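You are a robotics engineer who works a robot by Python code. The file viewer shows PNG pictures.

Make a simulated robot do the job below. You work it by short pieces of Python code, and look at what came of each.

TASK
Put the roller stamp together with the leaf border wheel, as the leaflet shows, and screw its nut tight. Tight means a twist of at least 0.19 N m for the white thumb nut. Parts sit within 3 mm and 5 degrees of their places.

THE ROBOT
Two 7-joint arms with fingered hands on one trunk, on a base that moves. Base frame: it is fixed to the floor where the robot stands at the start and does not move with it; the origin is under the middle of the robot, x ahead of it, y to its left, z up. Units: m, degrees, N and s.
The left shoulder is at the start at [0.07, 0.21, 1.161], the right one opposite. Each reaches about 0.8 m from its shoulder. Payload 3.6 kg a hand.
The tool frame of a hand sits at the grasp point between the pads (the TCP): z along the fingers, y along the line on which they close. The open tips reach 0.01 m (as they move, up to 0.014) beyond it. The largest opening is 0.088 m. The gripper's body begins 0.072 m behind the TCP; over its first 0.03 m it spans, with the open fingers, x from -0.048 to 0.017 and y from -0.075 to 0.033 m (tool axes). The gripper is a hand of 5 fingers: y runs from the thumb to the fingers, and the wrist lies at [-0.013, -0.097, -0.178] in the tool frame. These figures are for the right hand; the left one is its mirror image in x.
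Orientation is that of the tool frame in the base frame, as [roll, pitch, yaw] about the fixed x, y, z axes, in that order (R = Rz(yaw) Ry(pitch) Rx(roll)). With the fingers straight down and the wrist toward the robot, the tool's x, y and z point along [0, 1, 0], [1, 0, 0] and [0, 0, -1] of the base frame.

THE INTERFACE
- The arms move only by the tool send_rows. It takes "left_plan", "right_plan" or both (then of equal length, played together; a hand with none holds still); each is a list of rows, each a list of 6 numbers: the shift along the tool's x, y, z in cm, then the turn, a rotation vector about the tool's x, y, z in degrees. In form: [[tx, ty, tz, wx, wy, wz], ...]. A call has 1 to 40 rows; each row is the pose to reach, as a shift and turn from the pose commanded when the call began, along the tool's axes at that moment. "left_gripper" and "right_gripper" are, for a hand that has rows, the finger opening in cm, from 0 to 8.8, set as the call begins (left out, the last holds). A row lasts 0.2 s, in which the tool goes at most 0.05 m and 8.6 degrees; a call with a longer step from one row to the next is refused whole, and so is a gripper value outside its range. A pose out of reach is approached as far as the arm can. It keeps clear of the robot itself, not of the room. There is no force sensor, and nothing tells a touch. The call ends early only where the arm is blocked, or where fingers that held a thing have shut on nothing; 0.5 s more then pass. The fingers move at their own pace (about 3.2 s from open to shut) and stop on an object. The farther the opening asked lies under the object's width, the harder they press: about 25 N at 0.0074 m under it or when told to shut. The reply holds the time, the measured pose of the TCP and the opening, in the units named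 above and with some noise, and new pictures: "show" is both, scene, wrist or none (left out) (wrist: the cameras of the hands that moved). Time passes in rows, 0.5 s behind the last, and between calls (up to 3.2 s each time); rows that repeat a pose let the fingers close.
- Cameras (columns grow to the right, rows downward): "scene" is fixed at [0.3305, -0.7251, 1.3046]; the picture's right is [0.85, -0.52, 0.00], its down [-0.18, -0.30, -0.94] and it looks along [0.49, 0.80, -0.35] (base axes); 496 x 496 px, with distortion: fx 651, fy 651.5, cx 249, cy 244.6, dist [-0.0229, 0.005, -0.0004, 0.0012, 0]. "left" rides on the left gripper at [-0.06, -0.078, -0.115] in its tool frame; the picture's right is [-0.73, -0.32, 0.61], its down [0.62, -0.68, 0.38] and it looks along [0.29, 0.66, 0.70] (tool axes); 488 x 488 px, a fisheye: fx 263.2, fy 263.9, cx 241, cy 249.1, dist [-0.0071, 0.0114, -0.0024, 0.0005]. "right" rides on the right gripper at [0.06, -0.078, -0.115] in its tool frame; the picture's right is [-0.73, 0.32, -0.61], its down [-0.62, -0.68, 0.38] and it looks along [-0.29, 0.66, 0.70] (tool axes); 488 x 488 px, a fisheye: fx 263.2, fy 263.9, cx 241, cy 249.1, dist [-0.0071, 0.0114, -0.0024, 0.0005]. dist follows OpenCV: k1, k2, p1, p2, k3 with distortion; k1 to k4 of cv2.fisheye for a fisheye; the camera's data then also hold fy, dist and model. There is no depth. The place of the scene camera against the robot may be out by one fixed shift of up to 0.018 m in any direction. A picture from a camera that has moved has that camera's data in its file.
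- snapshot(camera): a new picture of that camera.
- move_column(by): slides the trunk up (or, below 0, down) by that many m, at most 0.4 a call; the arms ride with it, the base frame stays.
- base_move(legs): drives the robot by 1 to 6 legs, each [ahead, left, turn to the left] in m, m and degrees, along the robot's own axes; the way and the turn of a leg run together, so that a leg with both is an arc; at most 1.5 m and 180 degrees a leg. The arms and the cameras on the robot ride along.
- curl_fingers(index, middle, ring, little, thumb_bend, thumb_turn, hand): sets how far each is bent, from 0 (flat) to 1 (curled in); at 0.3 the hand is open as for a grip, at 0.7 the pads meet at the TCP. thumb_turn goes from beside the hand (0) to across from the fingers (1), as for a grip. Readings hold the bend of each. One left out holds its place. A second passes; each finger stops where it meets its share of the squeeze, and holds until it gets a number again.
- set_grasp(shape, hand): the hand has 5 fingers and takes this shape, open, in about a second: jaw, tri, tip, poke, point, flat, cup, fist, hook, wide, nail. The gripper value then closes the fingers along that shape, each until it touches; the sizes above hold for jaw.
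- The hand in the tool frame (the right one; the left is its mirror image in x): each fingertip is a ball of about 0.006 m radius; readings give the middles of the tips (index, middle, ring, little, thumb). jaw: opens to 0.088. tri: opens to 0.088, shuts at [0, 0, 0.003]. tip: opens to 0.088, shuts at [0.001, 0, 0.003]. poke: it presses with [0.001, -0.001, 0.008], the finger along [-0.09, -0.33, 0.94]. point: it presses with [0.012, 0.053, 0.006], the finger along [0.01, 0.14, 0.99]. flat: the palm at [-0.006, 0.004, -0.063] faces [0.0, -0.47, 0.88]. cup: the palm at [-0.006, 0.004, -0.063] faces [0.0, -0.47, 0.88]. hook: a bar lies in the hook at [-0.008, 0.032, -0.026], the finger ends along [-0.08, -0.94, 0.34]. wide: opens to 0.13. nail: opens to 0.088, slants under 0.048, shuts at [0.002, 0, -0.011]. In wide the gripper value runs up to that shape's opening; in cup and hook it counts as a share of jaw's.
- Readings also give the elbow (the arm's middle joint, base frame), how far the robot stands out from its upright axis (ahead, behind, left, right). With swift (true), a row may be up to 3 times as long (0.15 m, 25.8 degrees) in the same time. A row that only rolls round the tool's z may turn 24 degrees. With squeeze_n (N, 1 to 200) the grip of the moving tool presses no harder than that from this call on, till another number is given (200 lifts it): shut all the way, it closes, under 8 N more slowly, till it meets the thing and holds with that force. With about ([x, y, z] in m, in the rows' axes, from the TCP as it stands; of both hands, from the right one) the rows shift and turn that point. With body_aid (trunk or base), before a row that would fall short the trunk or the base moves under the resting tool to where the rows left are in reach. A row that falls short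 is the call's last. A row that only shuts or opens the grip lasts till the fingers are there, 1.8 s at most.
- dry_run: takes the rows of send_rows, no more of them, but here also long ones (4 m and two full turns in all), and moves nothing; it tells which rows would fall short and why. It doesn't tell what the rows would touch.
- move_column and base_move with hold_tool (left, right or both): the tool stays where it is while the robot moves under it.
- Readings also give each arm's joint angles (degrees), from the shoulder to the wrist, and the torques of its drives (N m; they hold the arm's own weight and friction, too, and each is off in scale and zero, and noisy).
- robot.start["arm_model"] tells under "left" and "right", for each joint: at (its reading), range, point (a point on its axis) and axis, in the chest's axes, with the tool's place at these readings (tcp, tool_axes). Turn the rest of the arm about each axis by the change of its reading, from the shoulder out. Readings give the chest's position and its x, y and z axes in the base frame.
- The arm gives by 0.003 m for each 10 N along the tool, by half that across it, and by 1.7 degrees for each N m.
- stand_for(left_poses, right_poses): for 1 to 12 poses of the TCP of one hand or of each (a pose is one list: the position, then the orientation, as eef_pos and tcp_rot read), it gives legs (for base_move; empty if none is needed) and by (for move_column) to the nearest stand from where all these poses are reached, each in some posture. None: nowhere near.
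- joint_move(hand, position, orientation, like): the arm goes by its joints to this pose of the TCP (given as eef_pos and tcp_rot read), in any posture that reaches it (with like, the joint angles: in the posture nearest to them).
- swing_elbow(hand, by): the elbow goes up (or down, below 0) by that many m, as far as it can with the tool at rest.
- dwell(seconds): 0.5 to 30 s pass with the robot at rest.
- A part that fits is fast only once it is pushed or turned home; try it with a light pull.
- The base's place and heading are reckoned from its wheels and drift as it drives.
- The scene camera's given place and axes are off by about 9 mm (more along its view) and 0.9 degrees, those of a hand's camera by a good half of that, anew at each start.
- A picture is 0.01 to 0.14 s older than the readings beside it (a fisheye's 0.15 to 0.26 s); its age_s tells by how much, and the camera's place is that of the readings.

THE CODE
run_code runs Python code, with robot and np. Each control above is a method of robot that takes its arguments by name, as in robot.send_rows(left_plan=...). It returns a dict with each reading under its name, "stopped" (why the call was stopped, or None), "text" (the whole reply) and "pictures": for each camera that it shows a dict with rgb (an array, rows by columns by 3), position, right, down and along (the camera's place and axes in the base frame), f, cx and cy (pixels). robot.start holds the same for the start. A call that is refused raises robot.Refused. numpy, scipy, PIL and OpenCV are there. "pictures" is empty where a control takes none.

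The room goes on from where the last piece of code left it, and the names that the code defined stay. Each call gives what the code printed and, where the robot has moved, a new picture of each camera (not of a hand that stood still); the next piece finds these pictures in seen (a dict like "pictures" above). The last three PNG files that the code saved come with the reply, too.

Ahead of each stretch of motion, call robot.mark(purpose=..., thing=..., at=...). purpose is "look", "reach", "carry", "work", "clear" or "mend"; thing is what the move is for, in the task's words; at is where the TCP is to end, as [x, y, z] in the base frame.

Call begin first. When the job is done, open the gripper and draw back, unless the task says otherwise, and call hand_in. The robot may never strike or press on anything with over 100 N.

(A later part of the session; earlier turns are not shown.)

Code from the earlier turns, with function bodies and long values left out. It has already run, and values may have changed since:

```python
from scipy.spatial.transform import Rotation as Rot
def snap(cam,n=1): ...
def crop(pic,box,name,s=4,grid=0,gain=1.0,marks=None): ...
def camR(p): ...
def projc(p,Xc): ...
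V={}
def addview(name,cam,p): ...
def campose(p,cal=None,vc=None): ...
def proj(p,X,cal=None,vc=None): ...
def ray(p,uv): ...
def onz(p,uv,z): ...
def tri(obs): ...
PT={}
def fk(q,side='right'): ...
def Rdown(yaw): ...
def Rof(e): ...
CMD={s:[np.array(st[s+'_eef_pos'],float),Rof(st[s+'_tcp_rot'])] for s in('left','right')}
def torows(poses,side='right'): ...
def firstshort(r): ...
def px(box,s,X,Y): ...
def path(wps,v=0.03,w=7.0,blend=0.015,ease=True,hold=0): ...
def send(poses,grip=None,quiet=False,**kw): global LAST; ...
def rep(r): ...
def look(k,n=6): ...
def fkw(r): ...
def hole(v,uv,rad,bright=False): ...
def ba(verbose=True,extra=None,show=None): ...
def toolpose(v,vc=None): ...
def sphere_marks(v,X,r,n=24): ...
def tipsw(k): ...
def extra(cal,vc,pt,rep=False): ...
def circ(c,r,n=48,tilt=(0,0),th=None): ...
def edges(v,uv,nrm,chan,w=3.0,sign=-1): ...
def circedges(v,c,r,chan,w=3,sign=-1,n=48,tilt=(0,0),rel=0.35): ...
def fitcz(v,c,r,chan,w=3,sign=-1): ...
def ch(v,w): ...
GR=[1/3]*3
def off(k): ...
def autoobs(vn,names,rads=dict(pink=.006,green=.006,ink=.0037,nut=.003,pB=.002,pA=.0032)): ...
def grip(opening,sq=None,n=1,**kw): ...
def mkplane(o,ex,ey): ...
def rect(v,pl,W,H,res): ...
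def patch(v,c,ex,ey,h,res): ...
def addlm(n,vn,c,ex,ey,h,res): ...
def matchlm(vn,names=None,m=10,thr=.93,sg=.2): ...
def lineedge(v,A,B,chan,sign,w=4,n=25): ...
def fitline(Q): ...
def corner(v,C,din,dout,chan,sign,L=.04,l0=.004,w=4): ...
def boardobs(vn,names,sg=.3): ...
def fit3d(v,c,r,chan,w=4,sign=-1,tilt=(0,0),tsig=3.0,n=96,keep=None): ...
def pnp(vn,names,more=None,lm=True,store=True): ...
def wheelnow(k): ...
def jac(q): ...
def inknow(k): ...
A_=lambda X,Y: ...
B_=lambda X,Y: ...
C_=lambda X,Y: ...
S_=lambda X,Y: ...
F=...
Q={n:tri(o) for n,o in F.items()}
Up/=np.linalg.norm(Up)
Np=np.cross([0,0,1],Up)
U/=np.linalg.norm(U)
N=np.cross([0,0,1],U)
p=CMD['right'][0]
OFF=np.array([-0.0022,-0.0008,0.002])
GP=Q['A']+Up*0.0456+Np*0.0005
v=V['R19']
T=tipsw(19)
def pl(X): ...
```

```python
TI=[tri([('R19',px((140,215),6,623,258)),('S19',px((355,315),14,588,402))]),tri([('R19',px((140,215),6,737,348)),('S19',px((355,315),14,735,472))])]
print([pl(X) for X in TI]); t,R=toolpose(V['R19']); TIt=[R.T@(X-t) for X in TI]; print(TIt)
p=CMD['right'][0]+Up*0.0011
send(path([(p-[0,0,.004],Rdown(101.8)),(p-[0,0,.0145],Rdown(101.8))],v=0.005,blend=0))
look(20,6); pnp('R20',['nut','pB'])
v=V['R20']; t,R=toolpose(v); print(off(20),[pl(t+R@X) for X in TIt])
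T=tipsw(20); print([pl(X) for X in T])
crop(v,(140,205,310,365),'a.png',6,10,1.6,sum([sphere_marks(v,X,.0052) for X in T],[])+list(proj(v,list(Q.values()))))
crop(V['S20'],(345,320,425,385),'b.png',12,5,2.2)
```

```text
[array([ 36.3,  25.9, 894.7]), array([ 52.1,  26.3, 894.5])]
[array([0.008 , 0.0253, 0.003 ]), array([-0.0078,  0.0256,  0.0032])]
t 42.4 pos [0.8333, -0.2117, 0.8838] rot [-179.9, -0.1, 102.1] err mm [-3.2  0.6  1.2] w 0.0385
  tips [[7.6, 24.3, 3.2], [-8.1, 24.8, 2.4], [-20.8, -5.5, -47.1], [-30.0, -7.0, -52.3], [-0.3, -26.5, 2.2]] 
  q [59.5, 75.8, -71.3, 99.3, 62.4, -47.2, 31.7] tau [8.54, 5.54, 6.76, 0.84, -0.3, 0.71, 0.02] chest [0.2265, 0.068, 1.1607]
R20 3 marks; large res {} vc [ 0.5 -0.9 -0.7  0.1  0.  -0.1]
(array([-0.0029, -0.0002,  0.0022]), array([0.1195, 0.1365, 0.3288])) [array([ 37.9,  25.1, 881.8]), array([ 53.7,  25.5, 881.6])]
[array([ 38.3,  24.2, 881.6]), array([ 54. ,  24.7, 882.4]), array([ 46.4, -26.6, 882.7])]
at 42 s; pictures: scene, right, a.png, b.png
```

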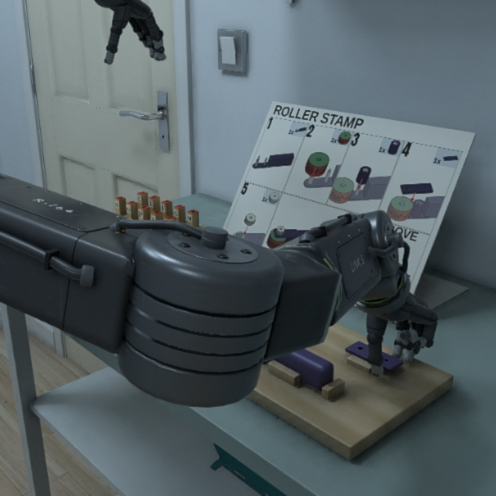

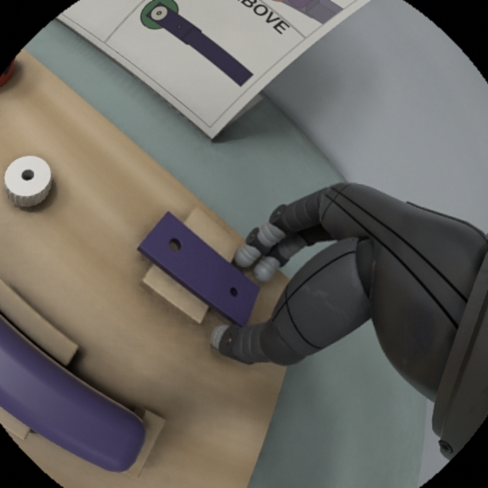

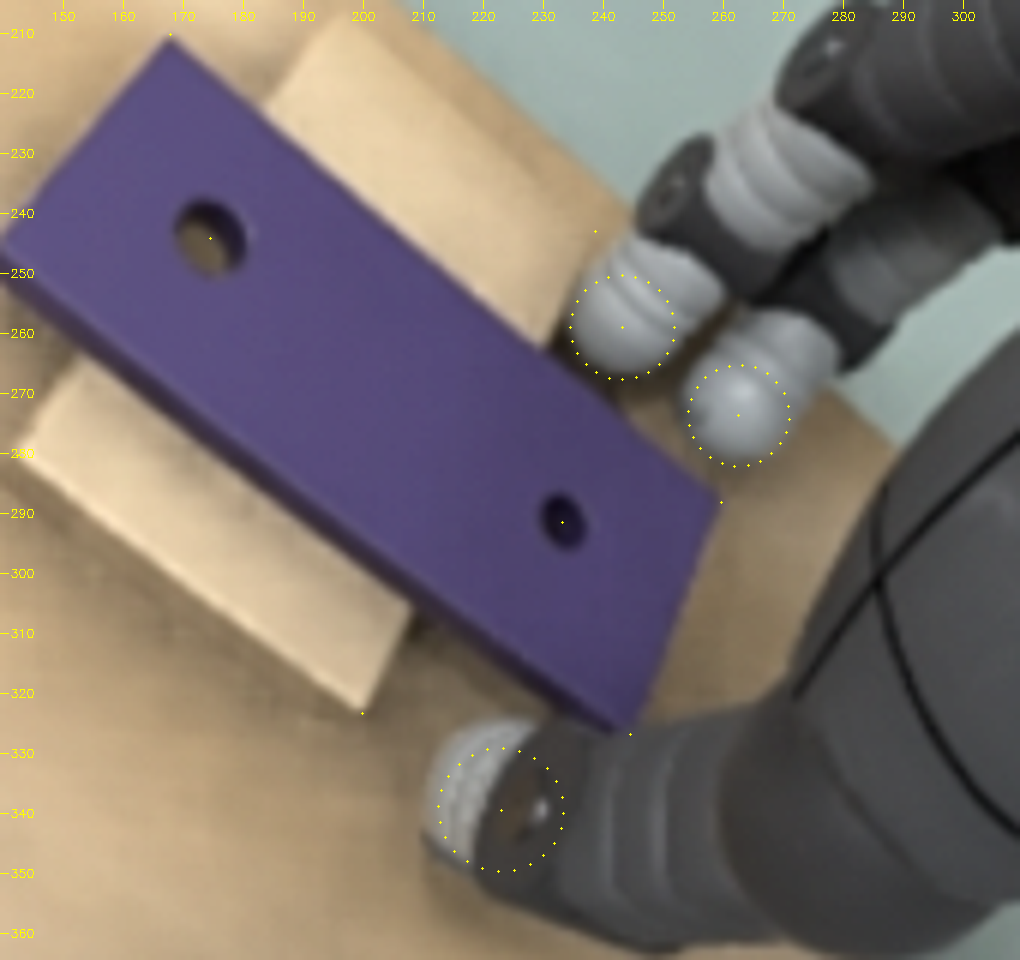

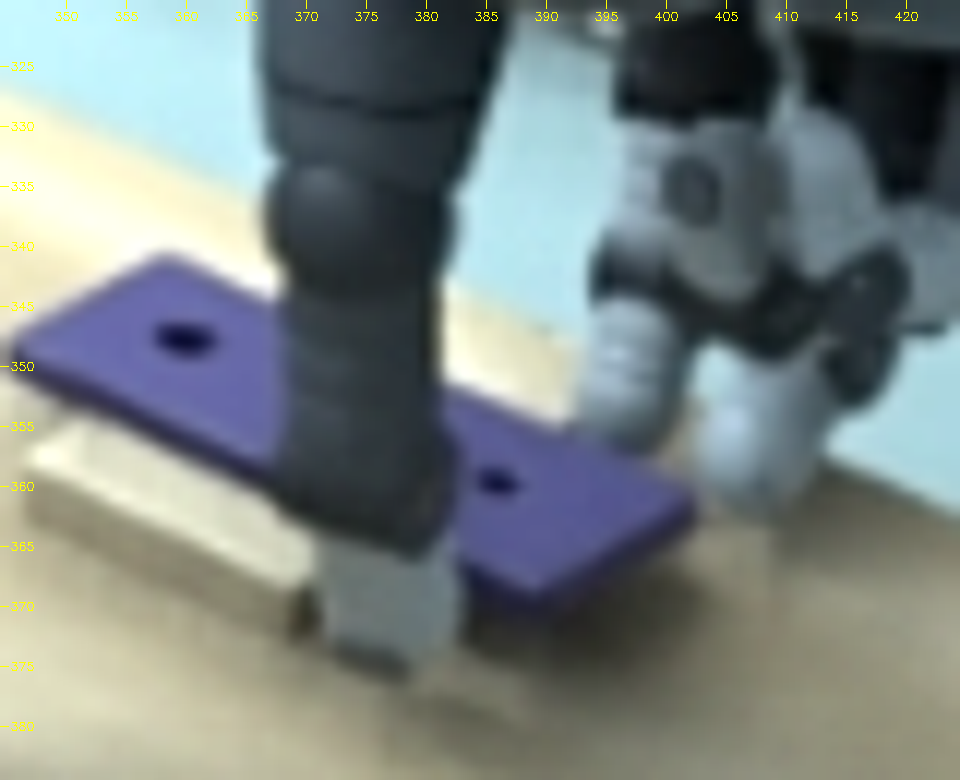

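```python
p=CMD['right'][0]-Up*0.0004-[0,0,.0015]
send([(p,Rdown(101.8))],quiet=True)
grip(0,9)
look(21,6); pnp('R21',['nut'],store=False)
v=V['R21']; t,R=toolpose(v); print(off(21))
T=tipsw(21); print([pl(X) for X in T])
crop(v,(130,200,310,365),'a.png',6,10,1.6,sum([sphere_marks(v,X,.0052) for X in T],[])+list(proj(v,list(Q.values()))))
crop(V['S21'],(340,320,425,385),'b.png',12,5,2.2,list(proj(V['S21'],list(Q.values()))))
```

```text
t 44.7 pos [0.8328, -0.2118, 0.8819] rot [-179.9, -0.1, 102.1] err mm [-3.6  0.1  0.8] w 0.0222
  tips [[7.2, 16.7, 4.0], [-7.0, 16.9, 3.2], [-20.6, -5.9, -51.2], [-29.7, -7.5, -56.6], [0.3, -19.1, 1.9]] 
  q [59.3, 75.7, -71.4, 99.1, 62.2, -46.9, 31.8] tau [9.0, 5.94, 6.71, 0.87, -0.11, 0.61, -0.03] chest [0.2265, 0.068, 1.1607]
R21 2 marks; large res {} vc [-0.4 -1.1  0.9 -0.1 -0.2 -0. ]
(array([-0.0022, -0.0008,  0.0009]), array([0.0906, 0.1067, 0.3207]))
[array([ 39.1,  17.1, 878. ]), array([ 53.3,  17.4, 878.8]), array([ 46.1, -18.7, 880.1])]
at 45 s; pictures: scene, right, a.png, b.png
```

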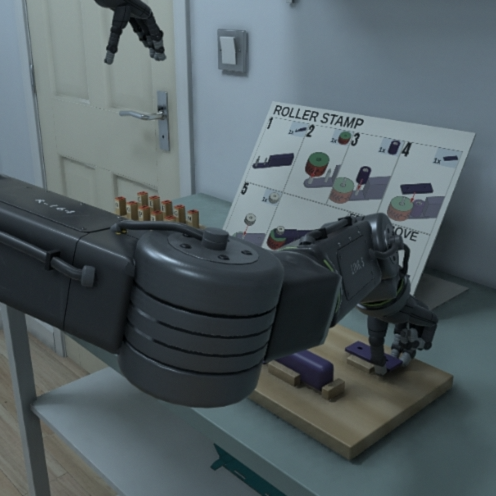

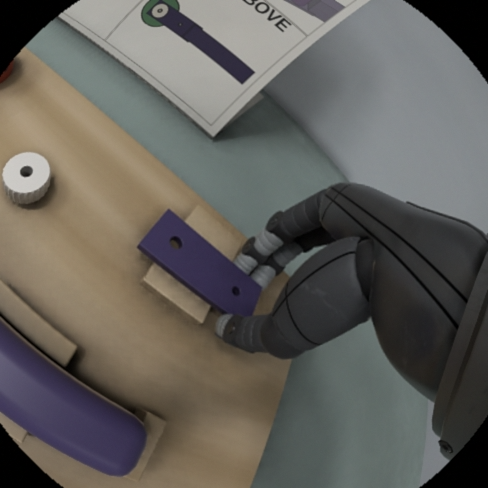

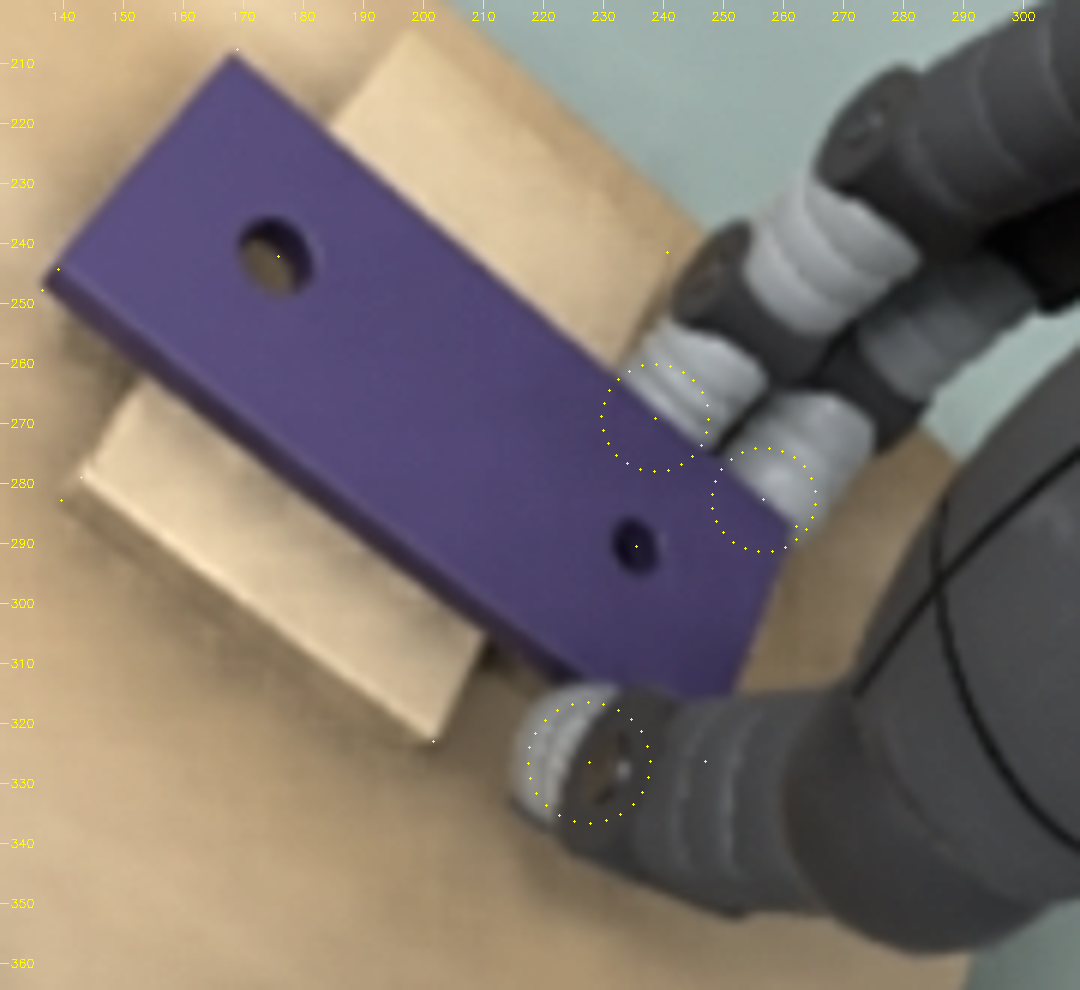

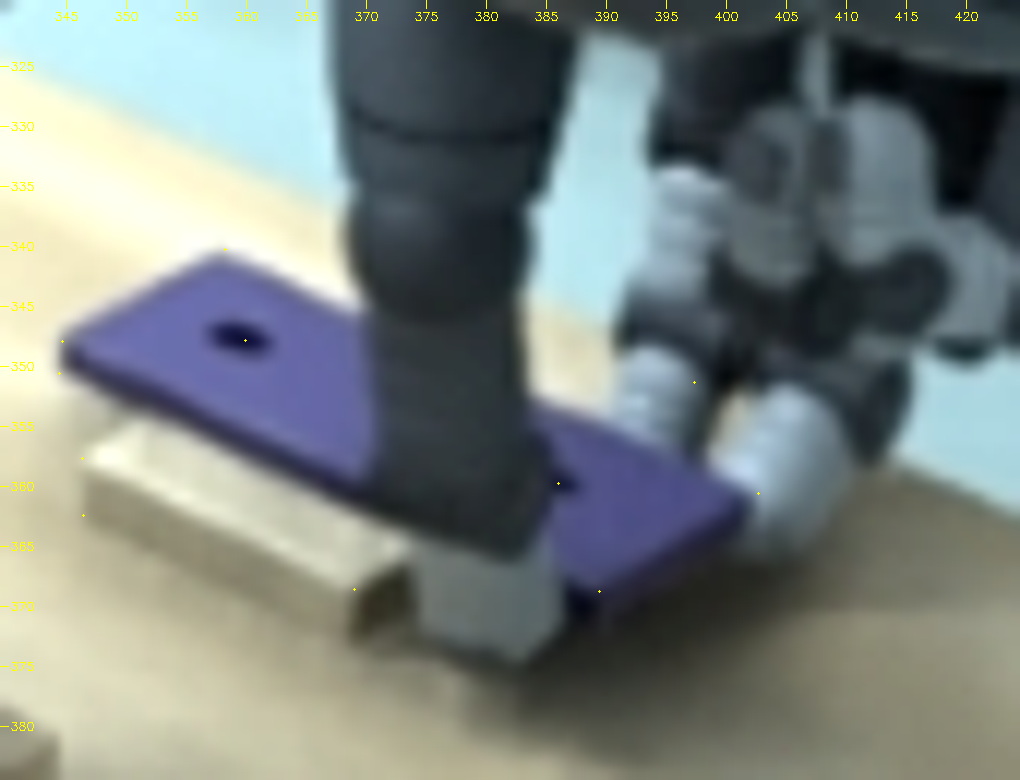

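```python
def plateholes(v,zA,zB,A0,B0,w=3):
    pu=ch(v,[0,-1,1])
    return fitcz(v,[A0[0],A0[1],zA],.0035,pu,w,1),fitcz(v,[B0[0],B0[1],zB],.0024,ch(v,[0,0,1]),w,1)
hA,hB=plateholes(V['R21'],.8832,.8832,Q['A'],Q['B']); print(hA,hB)
t,R=toolpose(V['R21']); At=R.T@(hA[0]-t); Bt=R.T@(hB[0]-t); print(At,Bt)
robot.mark(purpose="carry",thing="cover plate",at=[0.7172,-0.0957,0.905])
p=CMD['right'][0]
send(path([(p+[0,0,.02],Rdown(101.8)),(p+[-0.012,0.012,.045],Rdown(101.8))],v=0.012,blend=.006))
look(22,6); pnp('R22',['nut','pink'],store=False)
v=V['R22']; t,R=toolpose(v); A1=t+R@At;B1=t+R@Bt
hA,hB=plateholes(v,A1[2],B1[2],A1,B1); print((hA[0]-A1)*1e3,(hB[0]-B1)*1e3,off(22))
t1,R1_=toolpose(V['R21']); Qt={n:R1_.T@(Q[n]-t1) for n in('FL','NL','FR','NR','NLb','A','B')}
QQ=[t+R@q for q in Qt.values()]
crop(v,(130,200,310,365),'a.png',6,10,1.6,list(proj(v,QQ)))
u=proj(V['S22'],B1)[0].astype(int)
crop(V['S22'],(u[0]-46,u[1]-35,u[0]+35,u[1]+25),'b.png',12,5,2.2,list(proj(V['S22'],QQ)))
```

```text
(array([ 0.824 , -0.1675,  0.8832]), np.float64(0.0033415663385603974), np.float64(0.06133867812127287)) (array([ 0.8325, -0.2069,  0.8832]), np.float64(0.002484747456466707), np.float64(0.030505321827106746))
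[ 0.0464 -0.0005 -0.0011] [ 0.006  -0.0004 -0.0012]
t 46.4 pos [0.8217, -0.2, 0.9259] rot [-179.9, -0.1, 102.1] err mm [-2.7 -0.1 -0.2] w 0.0221
  tips [[7.7, 16.0, 3.8], [-7.0, 16.9, 3.2], [-22.3, -3.9, -54.3], [-30.9, -4.8, -59.4], [0.3, -19.1, 1.9]] 
  q [62.6, 77.9, -68.4, 105.1, 63.9, -53.8, 33.2] tau [9.25, 5.76, 7.22, 1.08, -0.12, 0.5, 0.04] chest [0.2265, 0.068, 1.1607]
R22 3 marks; large res {} vc [ 0.2  0.6 -0.3  0.1  0.2 -0.3]
[-1.6673  0.2031  0.    ] [-0.3343  0.4552  0.    ] (array([-0.0015, -0.0015, -0.0001]), array([0.0235, 0.0372, 0.2735]))
at 46 s; pictures: scene, right, a.png, b.png
```

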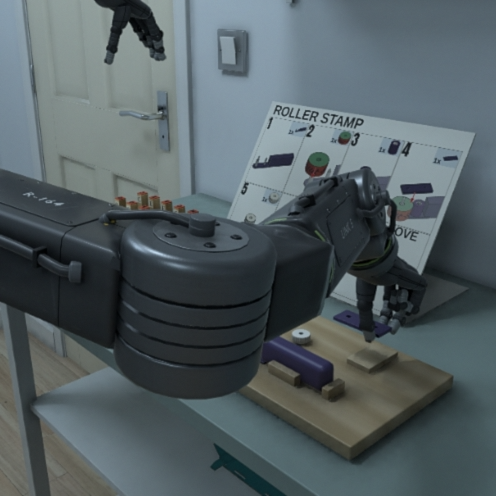

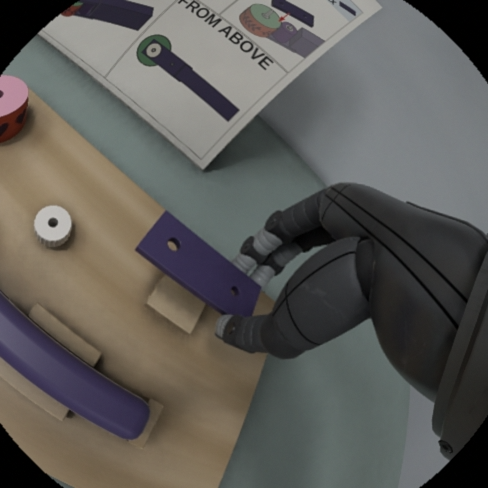

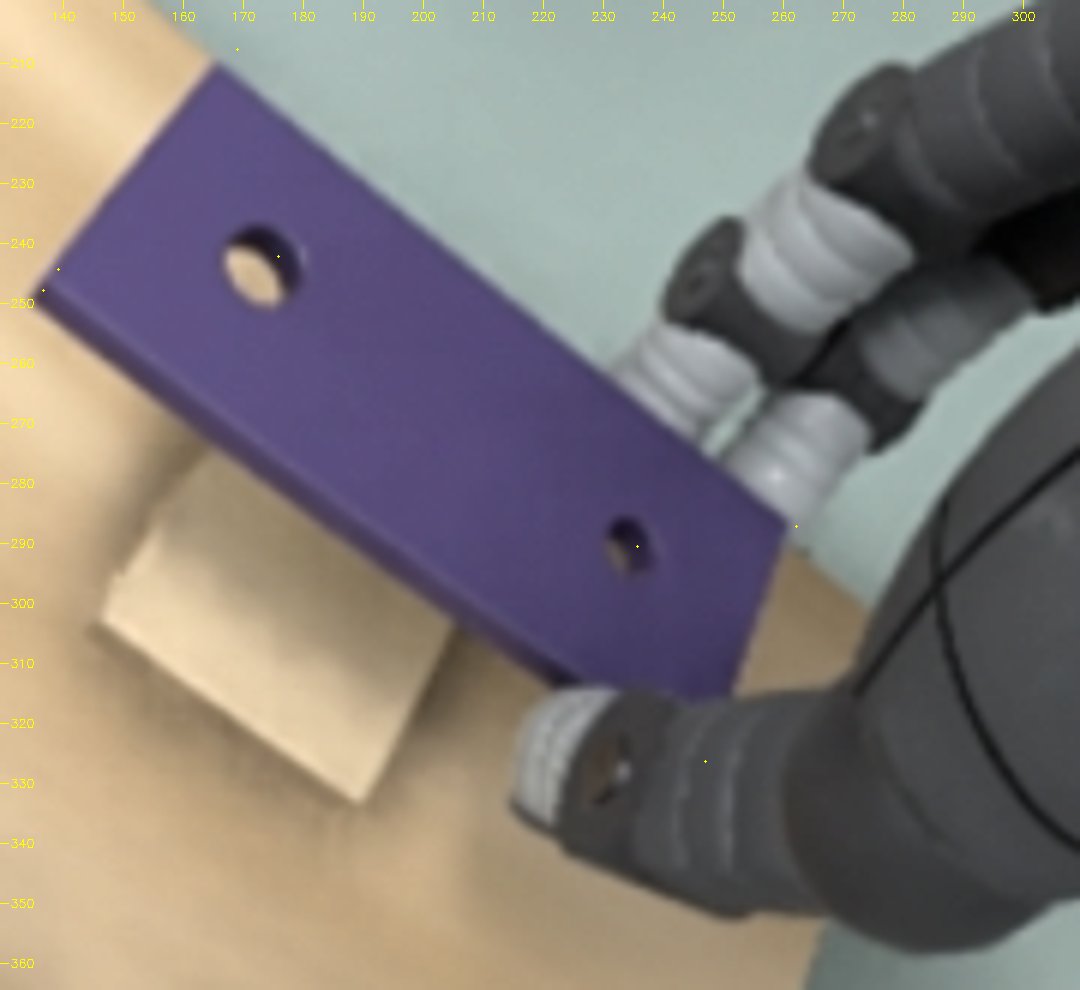

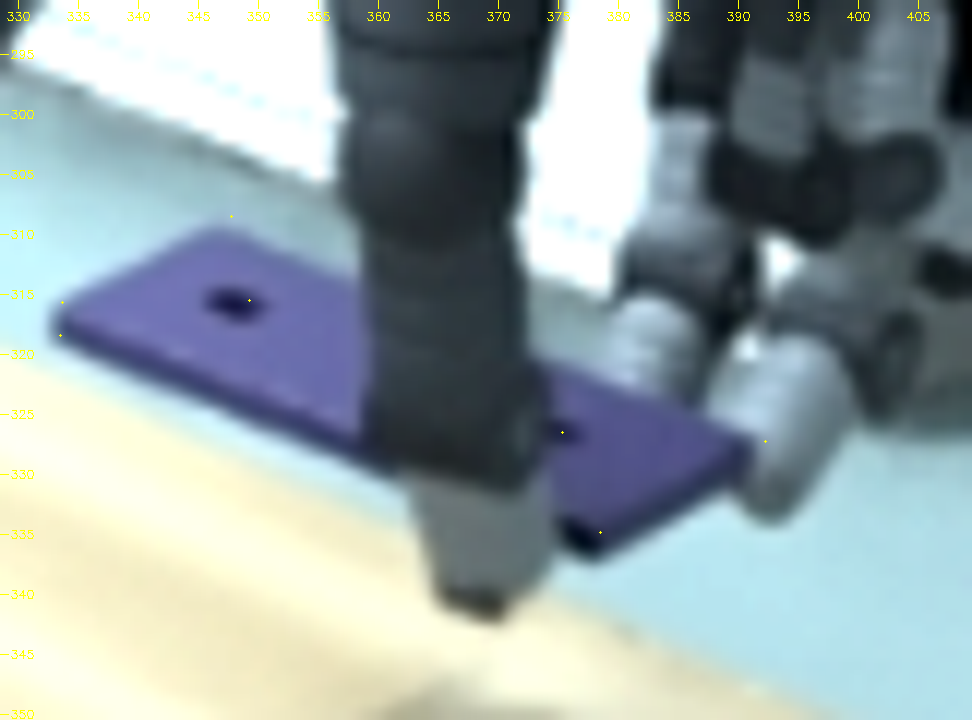

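```python
bx=(u[0]-46,u[1]-35)
A3=tri([('R22',tuple(proj(v,hA[0])[0])),('S22',hole(V['S22'],px(bx,12,234,303),4.5))])
FL3=tri([('R22',px((130,200),6,217,60)),('S22',px(bx,12,216,224))]); NL3=tri([('R22',px((130,200),6,46,283)),('S22',px(bx,12,50,311))])
print(A3,hA[0],hB[0],FL3,NL3,QQ[:2],np.linalg.norm(hA[0]-hB[0]))
At=R.T@((A3+hA[0])/2-t); Bt=R.T@(hB[0]-t); print(At,Bt)
d=hB[0]-(A3+hA[0])/2; dyaw=np.degrees(np.arctan2(U[1],U[0])-np.arctan2(d[1],d[0])); print(dyaw)
yaw=101.8+dyaw+0.0
Rt=Rot.from_rotvec([0,0,np.radians(dyaw)]).as_matrix()@R
tgt=np.r_[PT['axle'][:2],0.9275]-Rt@At
OFF=np.array([-0.0018,-0.0004,0.0018])
robot.mark(purpose="carry",thing="cover plate",at=[tgt[0],tgt[1],0.905])
p=CMD['right'][0]
send(path([((p+tgt-OFF)/2+[0,0,.011],Rdown((yaw+101.8)/2)),(tgt-OFF+[0,0,.009],Rdown(yaw)),(tgt-OFF,Rdown(yaw))],v=0.02,blend=.005))
look(23,6); pnp('R23',['pink'],store=False)
def platenow(k):
    v=V['R%d'%k]; t,R=toolpose(v); A1=t+R@At;B1=t+R@Bt
    hA,hB=plateholes(v,A1[2],B1[2],A1,B1); print('in-hand shift',(hA[0]-A1)*1e3,(hB[0]-B1)*1e3,off(k))
    print('A-axle',(hA[0]-PT['axle'])*1e3,hA[1:],'B-pin',(hB[0]-PT['pin'])*1e3,hB[1:])
    print('wheel',fitcz(v,[.7072,-.05,.8997],.0262,ch(v,[-1,1,0]),3))
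    crop(v,(115,190,295,360),'a.png',6,10,1.6,list(proj(v,[PT['axle'],PT['pin']]))+[(*q,(255,0,0)) for q in proj(v,np.r_[circ(hA[0],hA[1],16),circ(hB[0],hB[1],12)])])
    return hA[0],hB[0]
a_,b_=platenow(23)
```

```text
[ 0.8113 -0.1559  0.9269] [ 0.8111 -0.1559  0.9272] [ 0.8209 -0.1951  0.9272] [ 0.8219 -0.1394  0.9263] [ 0.7948 -0.1462  0.9262] [array([ 0.8238, -0.1397,  0.9269]), array([ 0.7963, -0.146 ,  0.9267])] 0.040381256354967004
[ 0.0469 -0.002  -0.001 ] [ 0.0065 -0.0007 -0.0012]
-1.4723180188101723
t 49.2 pos [0.7182, -0.0963, 0.9259] rot [-179.7, -0.2, 100.5] err mm [-1.4 -0.4  1.2] w 0.0227
  tips [[6.6, 17.4, 4.1], [-7.0, 16.9, 3.2], [-22.3, -3.9, -54.3], [-30.9, -4.8, -59.4], [-0.5, -19.5, 1.3]] 
  q [61.7, 76.0, -71.4, 133.1, 46.2, -69.6, 64.7] tau [7.05, 4.29, 5.69, 1.25, -0.63, 0.45, 0.01] chest [0.2271, 0.0691, 1.1612]
R23 13 marks; large res {} vc [-0.9 -0.5 -0.3 -0.1 -0.2  1. ]
in-hand shift [ 0.5061 -0.2526  0.    ] [-0.1129 -0.3765  0.    ] (array([-0.0007, -0.0012,  0.0022]), array([0.1311, 0.2187, 0.0258]))
A-axle [ 1.7627 -1.0126 10.3509] (np.float64(0.0033891876122671763), np.float64(0.05601272260179202)) B-pin [ 0.9999 -1.2932 22.1983] (np.float64(0.0025373873837839338), np.float64(0.0600684748163409))
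wheel (array([ 0.7074, -0.0506,  0.8997]), np.float64(0.026409895647180652), np.float64(0.05934890445025501))
at 49 s; pictures: scene, right, a.png
```

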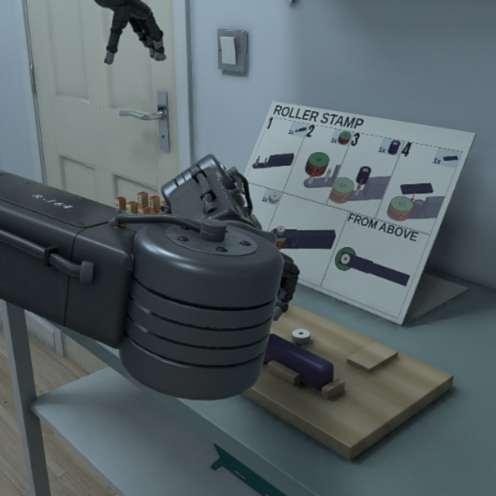

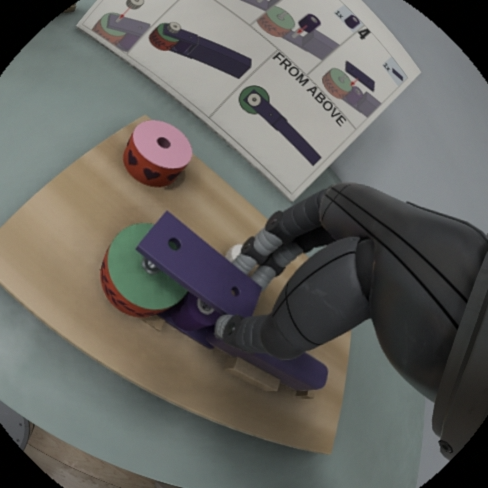

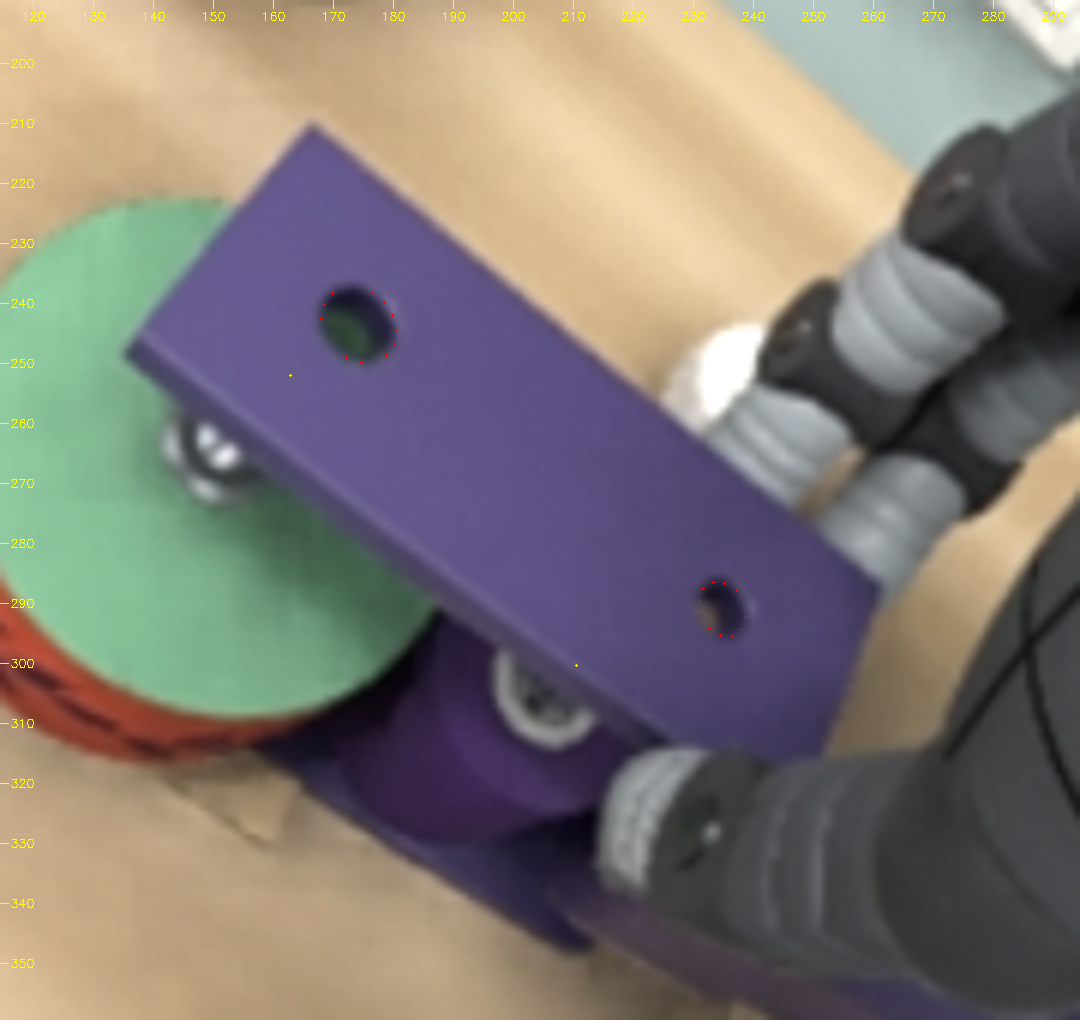

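```python
def platemove(k,a_,b_,ztop,v=0.004,gain=1.0):
    t,R=toolpose(V['R%d'%k]); d=b_-a_; dy=np.arctan2(U[1],U[0])-np.arctan2(d[1],d[0])
    Rz=Rot.from_rotvec([0,0,dy*gain]).as_matrix(); m=(a_+b_)/2; mt=(PT['axle']+PT['pin'])/2
    mt=m+(mt-m)*gain; mt[2]=ztop
    sh=mt+Rz@(t-m)-t; print('shift',sh*1e3,np.degrees(dy))
    p=CMD['right'][0]; Rn=Rz@CMD['right'][1]
    send(path([(p+sh*[1,1,.4],Rn),(p+sh,Rn)],v=v,blend=0))
platemove(23,a_,b_,0.9238)
look(24,6); pnp('R24',['pink'],store=False); a_,b_=platenow(24)
```

```text
shift [-0.8691  1.2757 -4.2591] 1.1430759415558374
t 49.9 pos [0.7172, -0.0964, 0.9231] rot [-179.7, -0.2, 101.4] err mm [-1.5 -1.8  2.6] w 0.0227
  tips [[6.6, 17.4, 4.1], [-7.0, 16.9, 3.2], [-22.3, -3.9, -54.3], [-30.9, -4.8, -59.4], [-0.5, -19.5, 1.3]] 
  q [61.2, 76.0, -71.7, 133.0, 46.0, -68.7, 64.0] tau [7.27, 3.76, 5.67, 1.44, -0.66, 0.44, 0.03] chest [0.2271, 0.0691, 1.1612]
R24 13 marks; large res {} vc [ 0.5 -0.   0.6  0.9  0.7 -0.4]
in-hand shift [ 0.3587 -0.2481  0.    ] [-0.1773 -0.3532  0.    ] (array([-0.0011, -0.0015,  0.0032]), array([ 0.1153,  0.3487, -0.2022]))
A-axle [-0.3548 -0.1571  7.122 ] (np.float64(0.0033583235117569028), np.float64(0.05390887566489354)) B-pin [-0.405  -0.2778 18.9569] (np.float64(0.0025286541505356603), np.float64(0.06295960309016702))
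wheel (array([ 0.7073, -0.0505,  0.8997]), np.float64(0.026419132908171827), np.float64(0.056728509941320754))
at 50 s; pictures: scene, right, a.png
```

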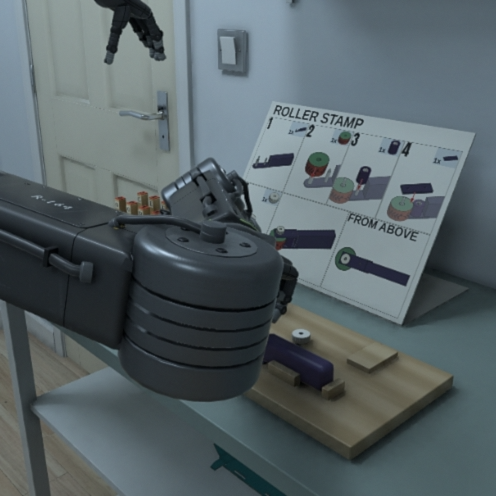

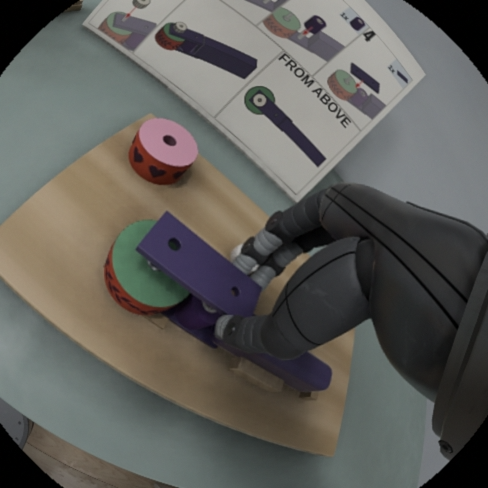

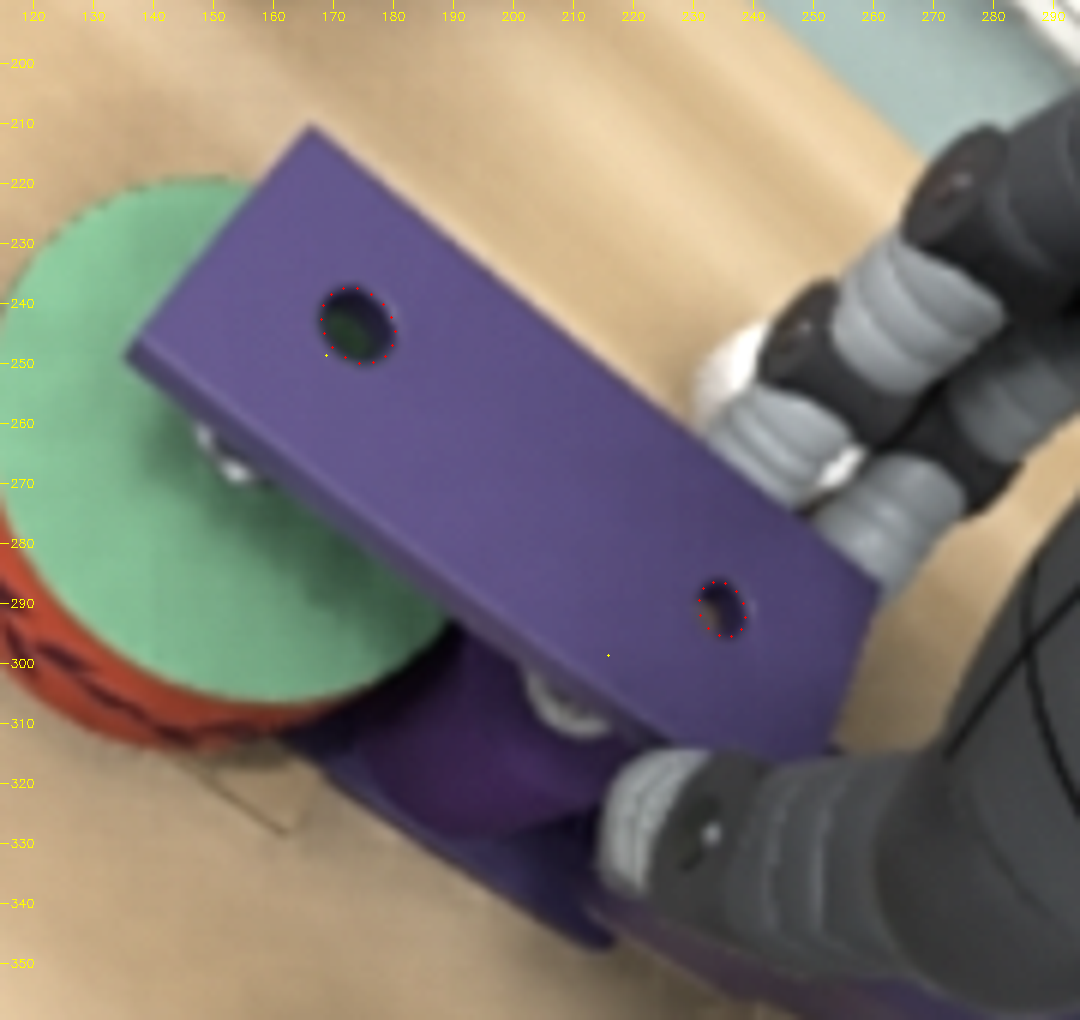

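```python
platemove(24,a_,b_,0.9165,v=0.003)
look(25,6); pnp('R25',['pink'],store=False); a_,b_=platenow(25)
```

```text
shift [ 0.4275  0.2294 -8.324 ] 0.10649491608727477
t 51.3 pos [0.7159, -0.0941, 0.9144] rot [-179.6, -0.3, 101.4] err mm [-3.3  0.3  2.3] w 0.0227
  tips [[6.6, 17.4, 4.1], [-7.0, 16.9, 3.2], [-22.3, -3.9, -54.3], [-30.9, -4.8, -59.4], [-0.5, -19.5, 1.3]] 
  q [60.1, 75.7, -72.3, 132.7, 44.4, -67.8, 64.6] tau [7.16, 4.91, 5.95, 1.21, -0.54, 0.41, 0.01] chest [0.2271, 0.0691, 1.1612]
R25 13 marks; large res {} vc [ 0.6 -1.   1.1 -0.2  1.3 -0.1]
in-hand shift [ 0.1099 -0.4791  0.    ] [-0.1881 -0.4795  0.    ] (array([-0.0021, -0.0008,  0.0023]), array([ 0.2104,  0.321 , -0.1882]))
A-axle [-1.2608  0.4836 -2.0817] (np.float64(0.0034185982684989693), np.float64(0.12521596474821461)) B-pin [-0.9907  0.4869  9.6921] (np.float64(0.00249408825625278), np.float64(0.05161055585428437))
wheel (array([ 0.7074, -0.0505,  0.8997]), np.float64(0.02649572239978314), np.float64(0.0645956141150407))
at 51 s; pictures: scene, right, a.png
```

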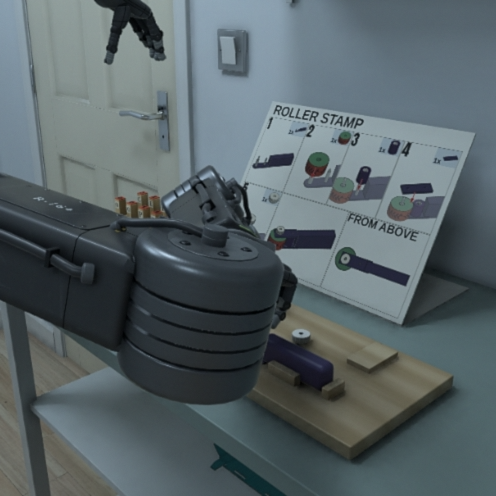

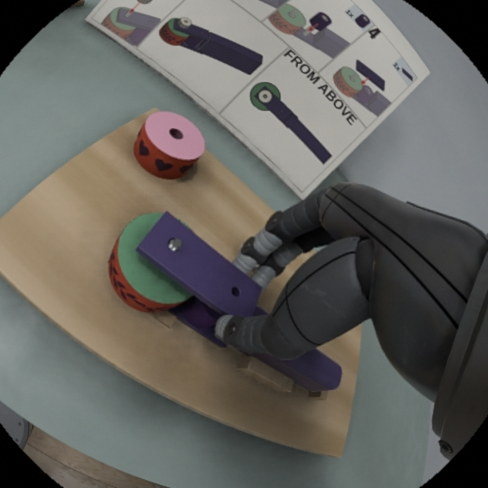

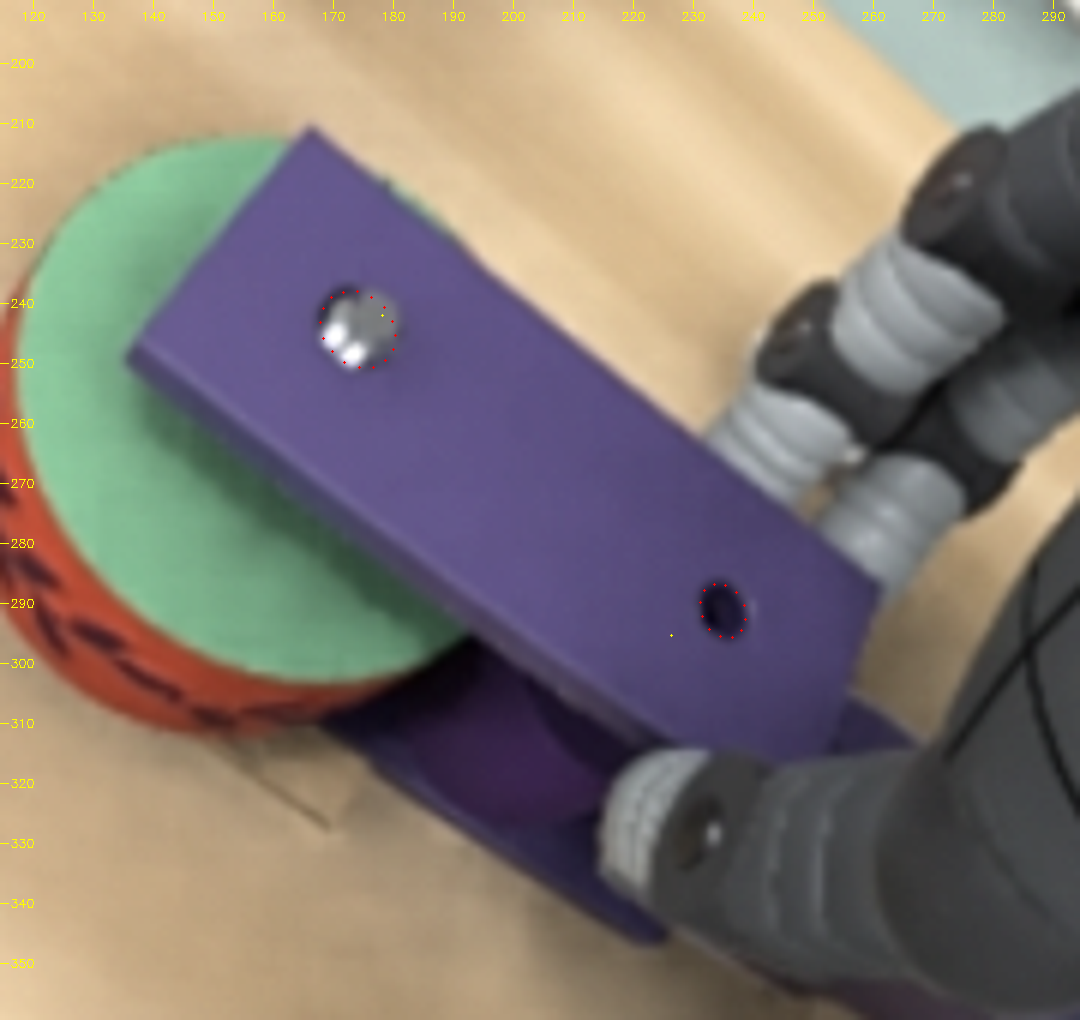

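```python
platemove(25,a_,b_,0.9053,v=0.003,gain=.55)
look(26,6); pnp('R26',['pink'],store=False); a_,b_=platenow(26)
```

```text
shift [  0.5273  -0.2906 -10.2897] -0.3759803330396178
t 52.8 pos [0.7169, -0.0963, 0.9025] rot [-179.7, -0.3, 101.4] err mm [-2.8 -1.6  0.7] w 0.0233
  tips [[7.2, 15.4, 3.2], [-7.0, 16.9, 3.2], [-22.3, -3.9, -54.3], [-30.9, -4.8, -59.4], [-0.4, -18.0, 2.0]] 
  q [58.7, 75.4, -73.0, 132.0, 42.5, -66.7, 65.2] tau [6.41, 4.18, 5.02, 0.96, -0.54, 0.07, 0.02] chest [0.2268, 0.0693, 1.1612]
R26 11 marks; large res {} vc [ 0.3 -0.3  0.8  0.6  0.8 -0.9]
in-hand shift [ 0.5525 -0.014   0.    ] [ 1.0173 -1.265   0.    ] (array([-0.0026, -0.0009,  0.0021]), array([ 0.1603,  0.3477, -0.0206]))
A-axle [ -0.7174   0.5264 -12.5604] (np.float64(0.0035478762893798098), np.float64(0.46363199138661293)) B-pin [ 0.2887 -0.7272 -0.7562] (np.float64(0.002820347405505608), np.float64(0.08517602335560995))
wheel (array([ 0.7074, -0.0504,  0.8997]), np.float64(0.026478718802897122), np.float64(0.05401822726761041))
at 53 s; pictures: scene, right, a.png
```

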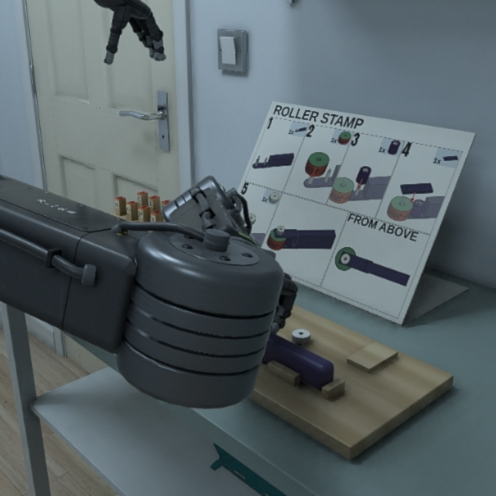

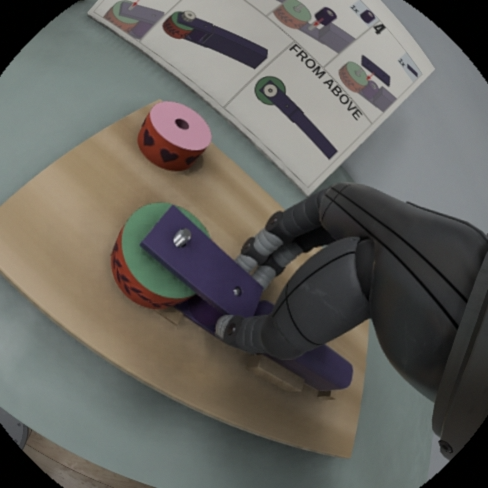

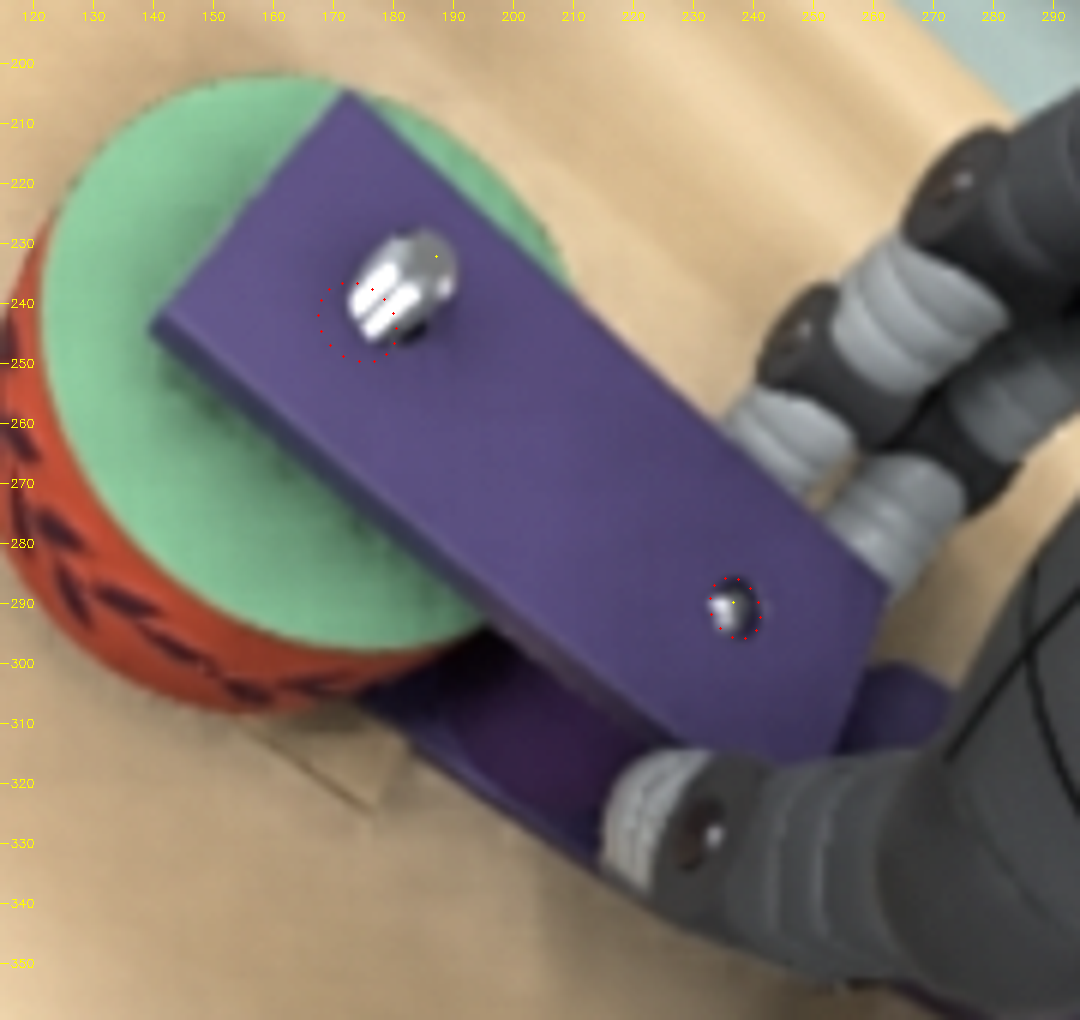

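```python
def zon(v,uv,xy):
    t,d=ray(v,uv); s=((np.array(xy[:2])-t[:2])@d[:2])/(d[:2]@d[:2]); X=t+s*d; return X[2].round(4),(np.linalg.norm(X[:2]-xy[:2])*1e3).round(2)
bx=(115,190)
for vn,fl,nl,b in(('R25',(311,125),(140,338),(723,609)),('R26',(347,86),(163,308),(735,608))):
    v=V[vn]
    print(vn,zon(v,px(bx,6,*fl),PT['axle']-U*.0138+N*.014),zon(v,px(bx,6,*nl),PT['axle']-U*.0134-N*.014),zon(v,px(bx,6,*b),PT['pin']))
```

```text
R25 (np.float64(0.9134), np.float64(0.59)) (np.float64(0.9147), np.float64(0.95)) (np.float64(0.9144), np.float64(0.16))
R26 (np.float64(0.91), np.float64(0.2)) (np.float64(0.91), np.float64(0.45)) (np.float64(0.9058), np.float64(0.57))
at 53 s; pictures: none, as the robot has not moved
```

```python
robot.mark(purpose="clear",thing="cover plate",at=(CMD['right'][0]+OFF+[0,0,.026]).tolist())
grip(3.9)
look(27,6); pnp('R27',['pink'],store=False)
def platemodel(z):
    return [np.r_[(PT['axle']+U*a+N*b)[:2],z] for a,b in((-.0138,.014),(-.0138,-.014),(.0553,.014),(.0553,-.014),(0,0),(.0403,0))]
v=V['R27']; crop(v,(115,190,295,360),'a.png',6,10,1.6,list(proj(v,platemodel(.9058))))
```

```text
t 54.6 pos [0.7172, -0.0962, 0.9021] rot [-179.9, 0.1, 101.3] err mm [-2.5 -1.5  0.3] w 0.0386
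  tips [[6.9, 24.7, 2.7], [-7.1, 24.6, 4.1], [-21.5, -6.2, -47.4], [-31.1, -6.2, -53.4], [0.3, -25.9, 3.1]] 
  q [58.6, 75.3, -73.0, 132.2, 41.8, -66.9, 65.5] tau [7.51, 4.8, 5.83, 1.38, -0.54, 0.33, 0.0] chest [0.2271, 0.0691, 1.1612]
R27 11 marks; large res {} vc [ 0.7 -1.   0.6  0.3  0.2  0.1]
at 55 s; pictures: scene, right, a.png
```

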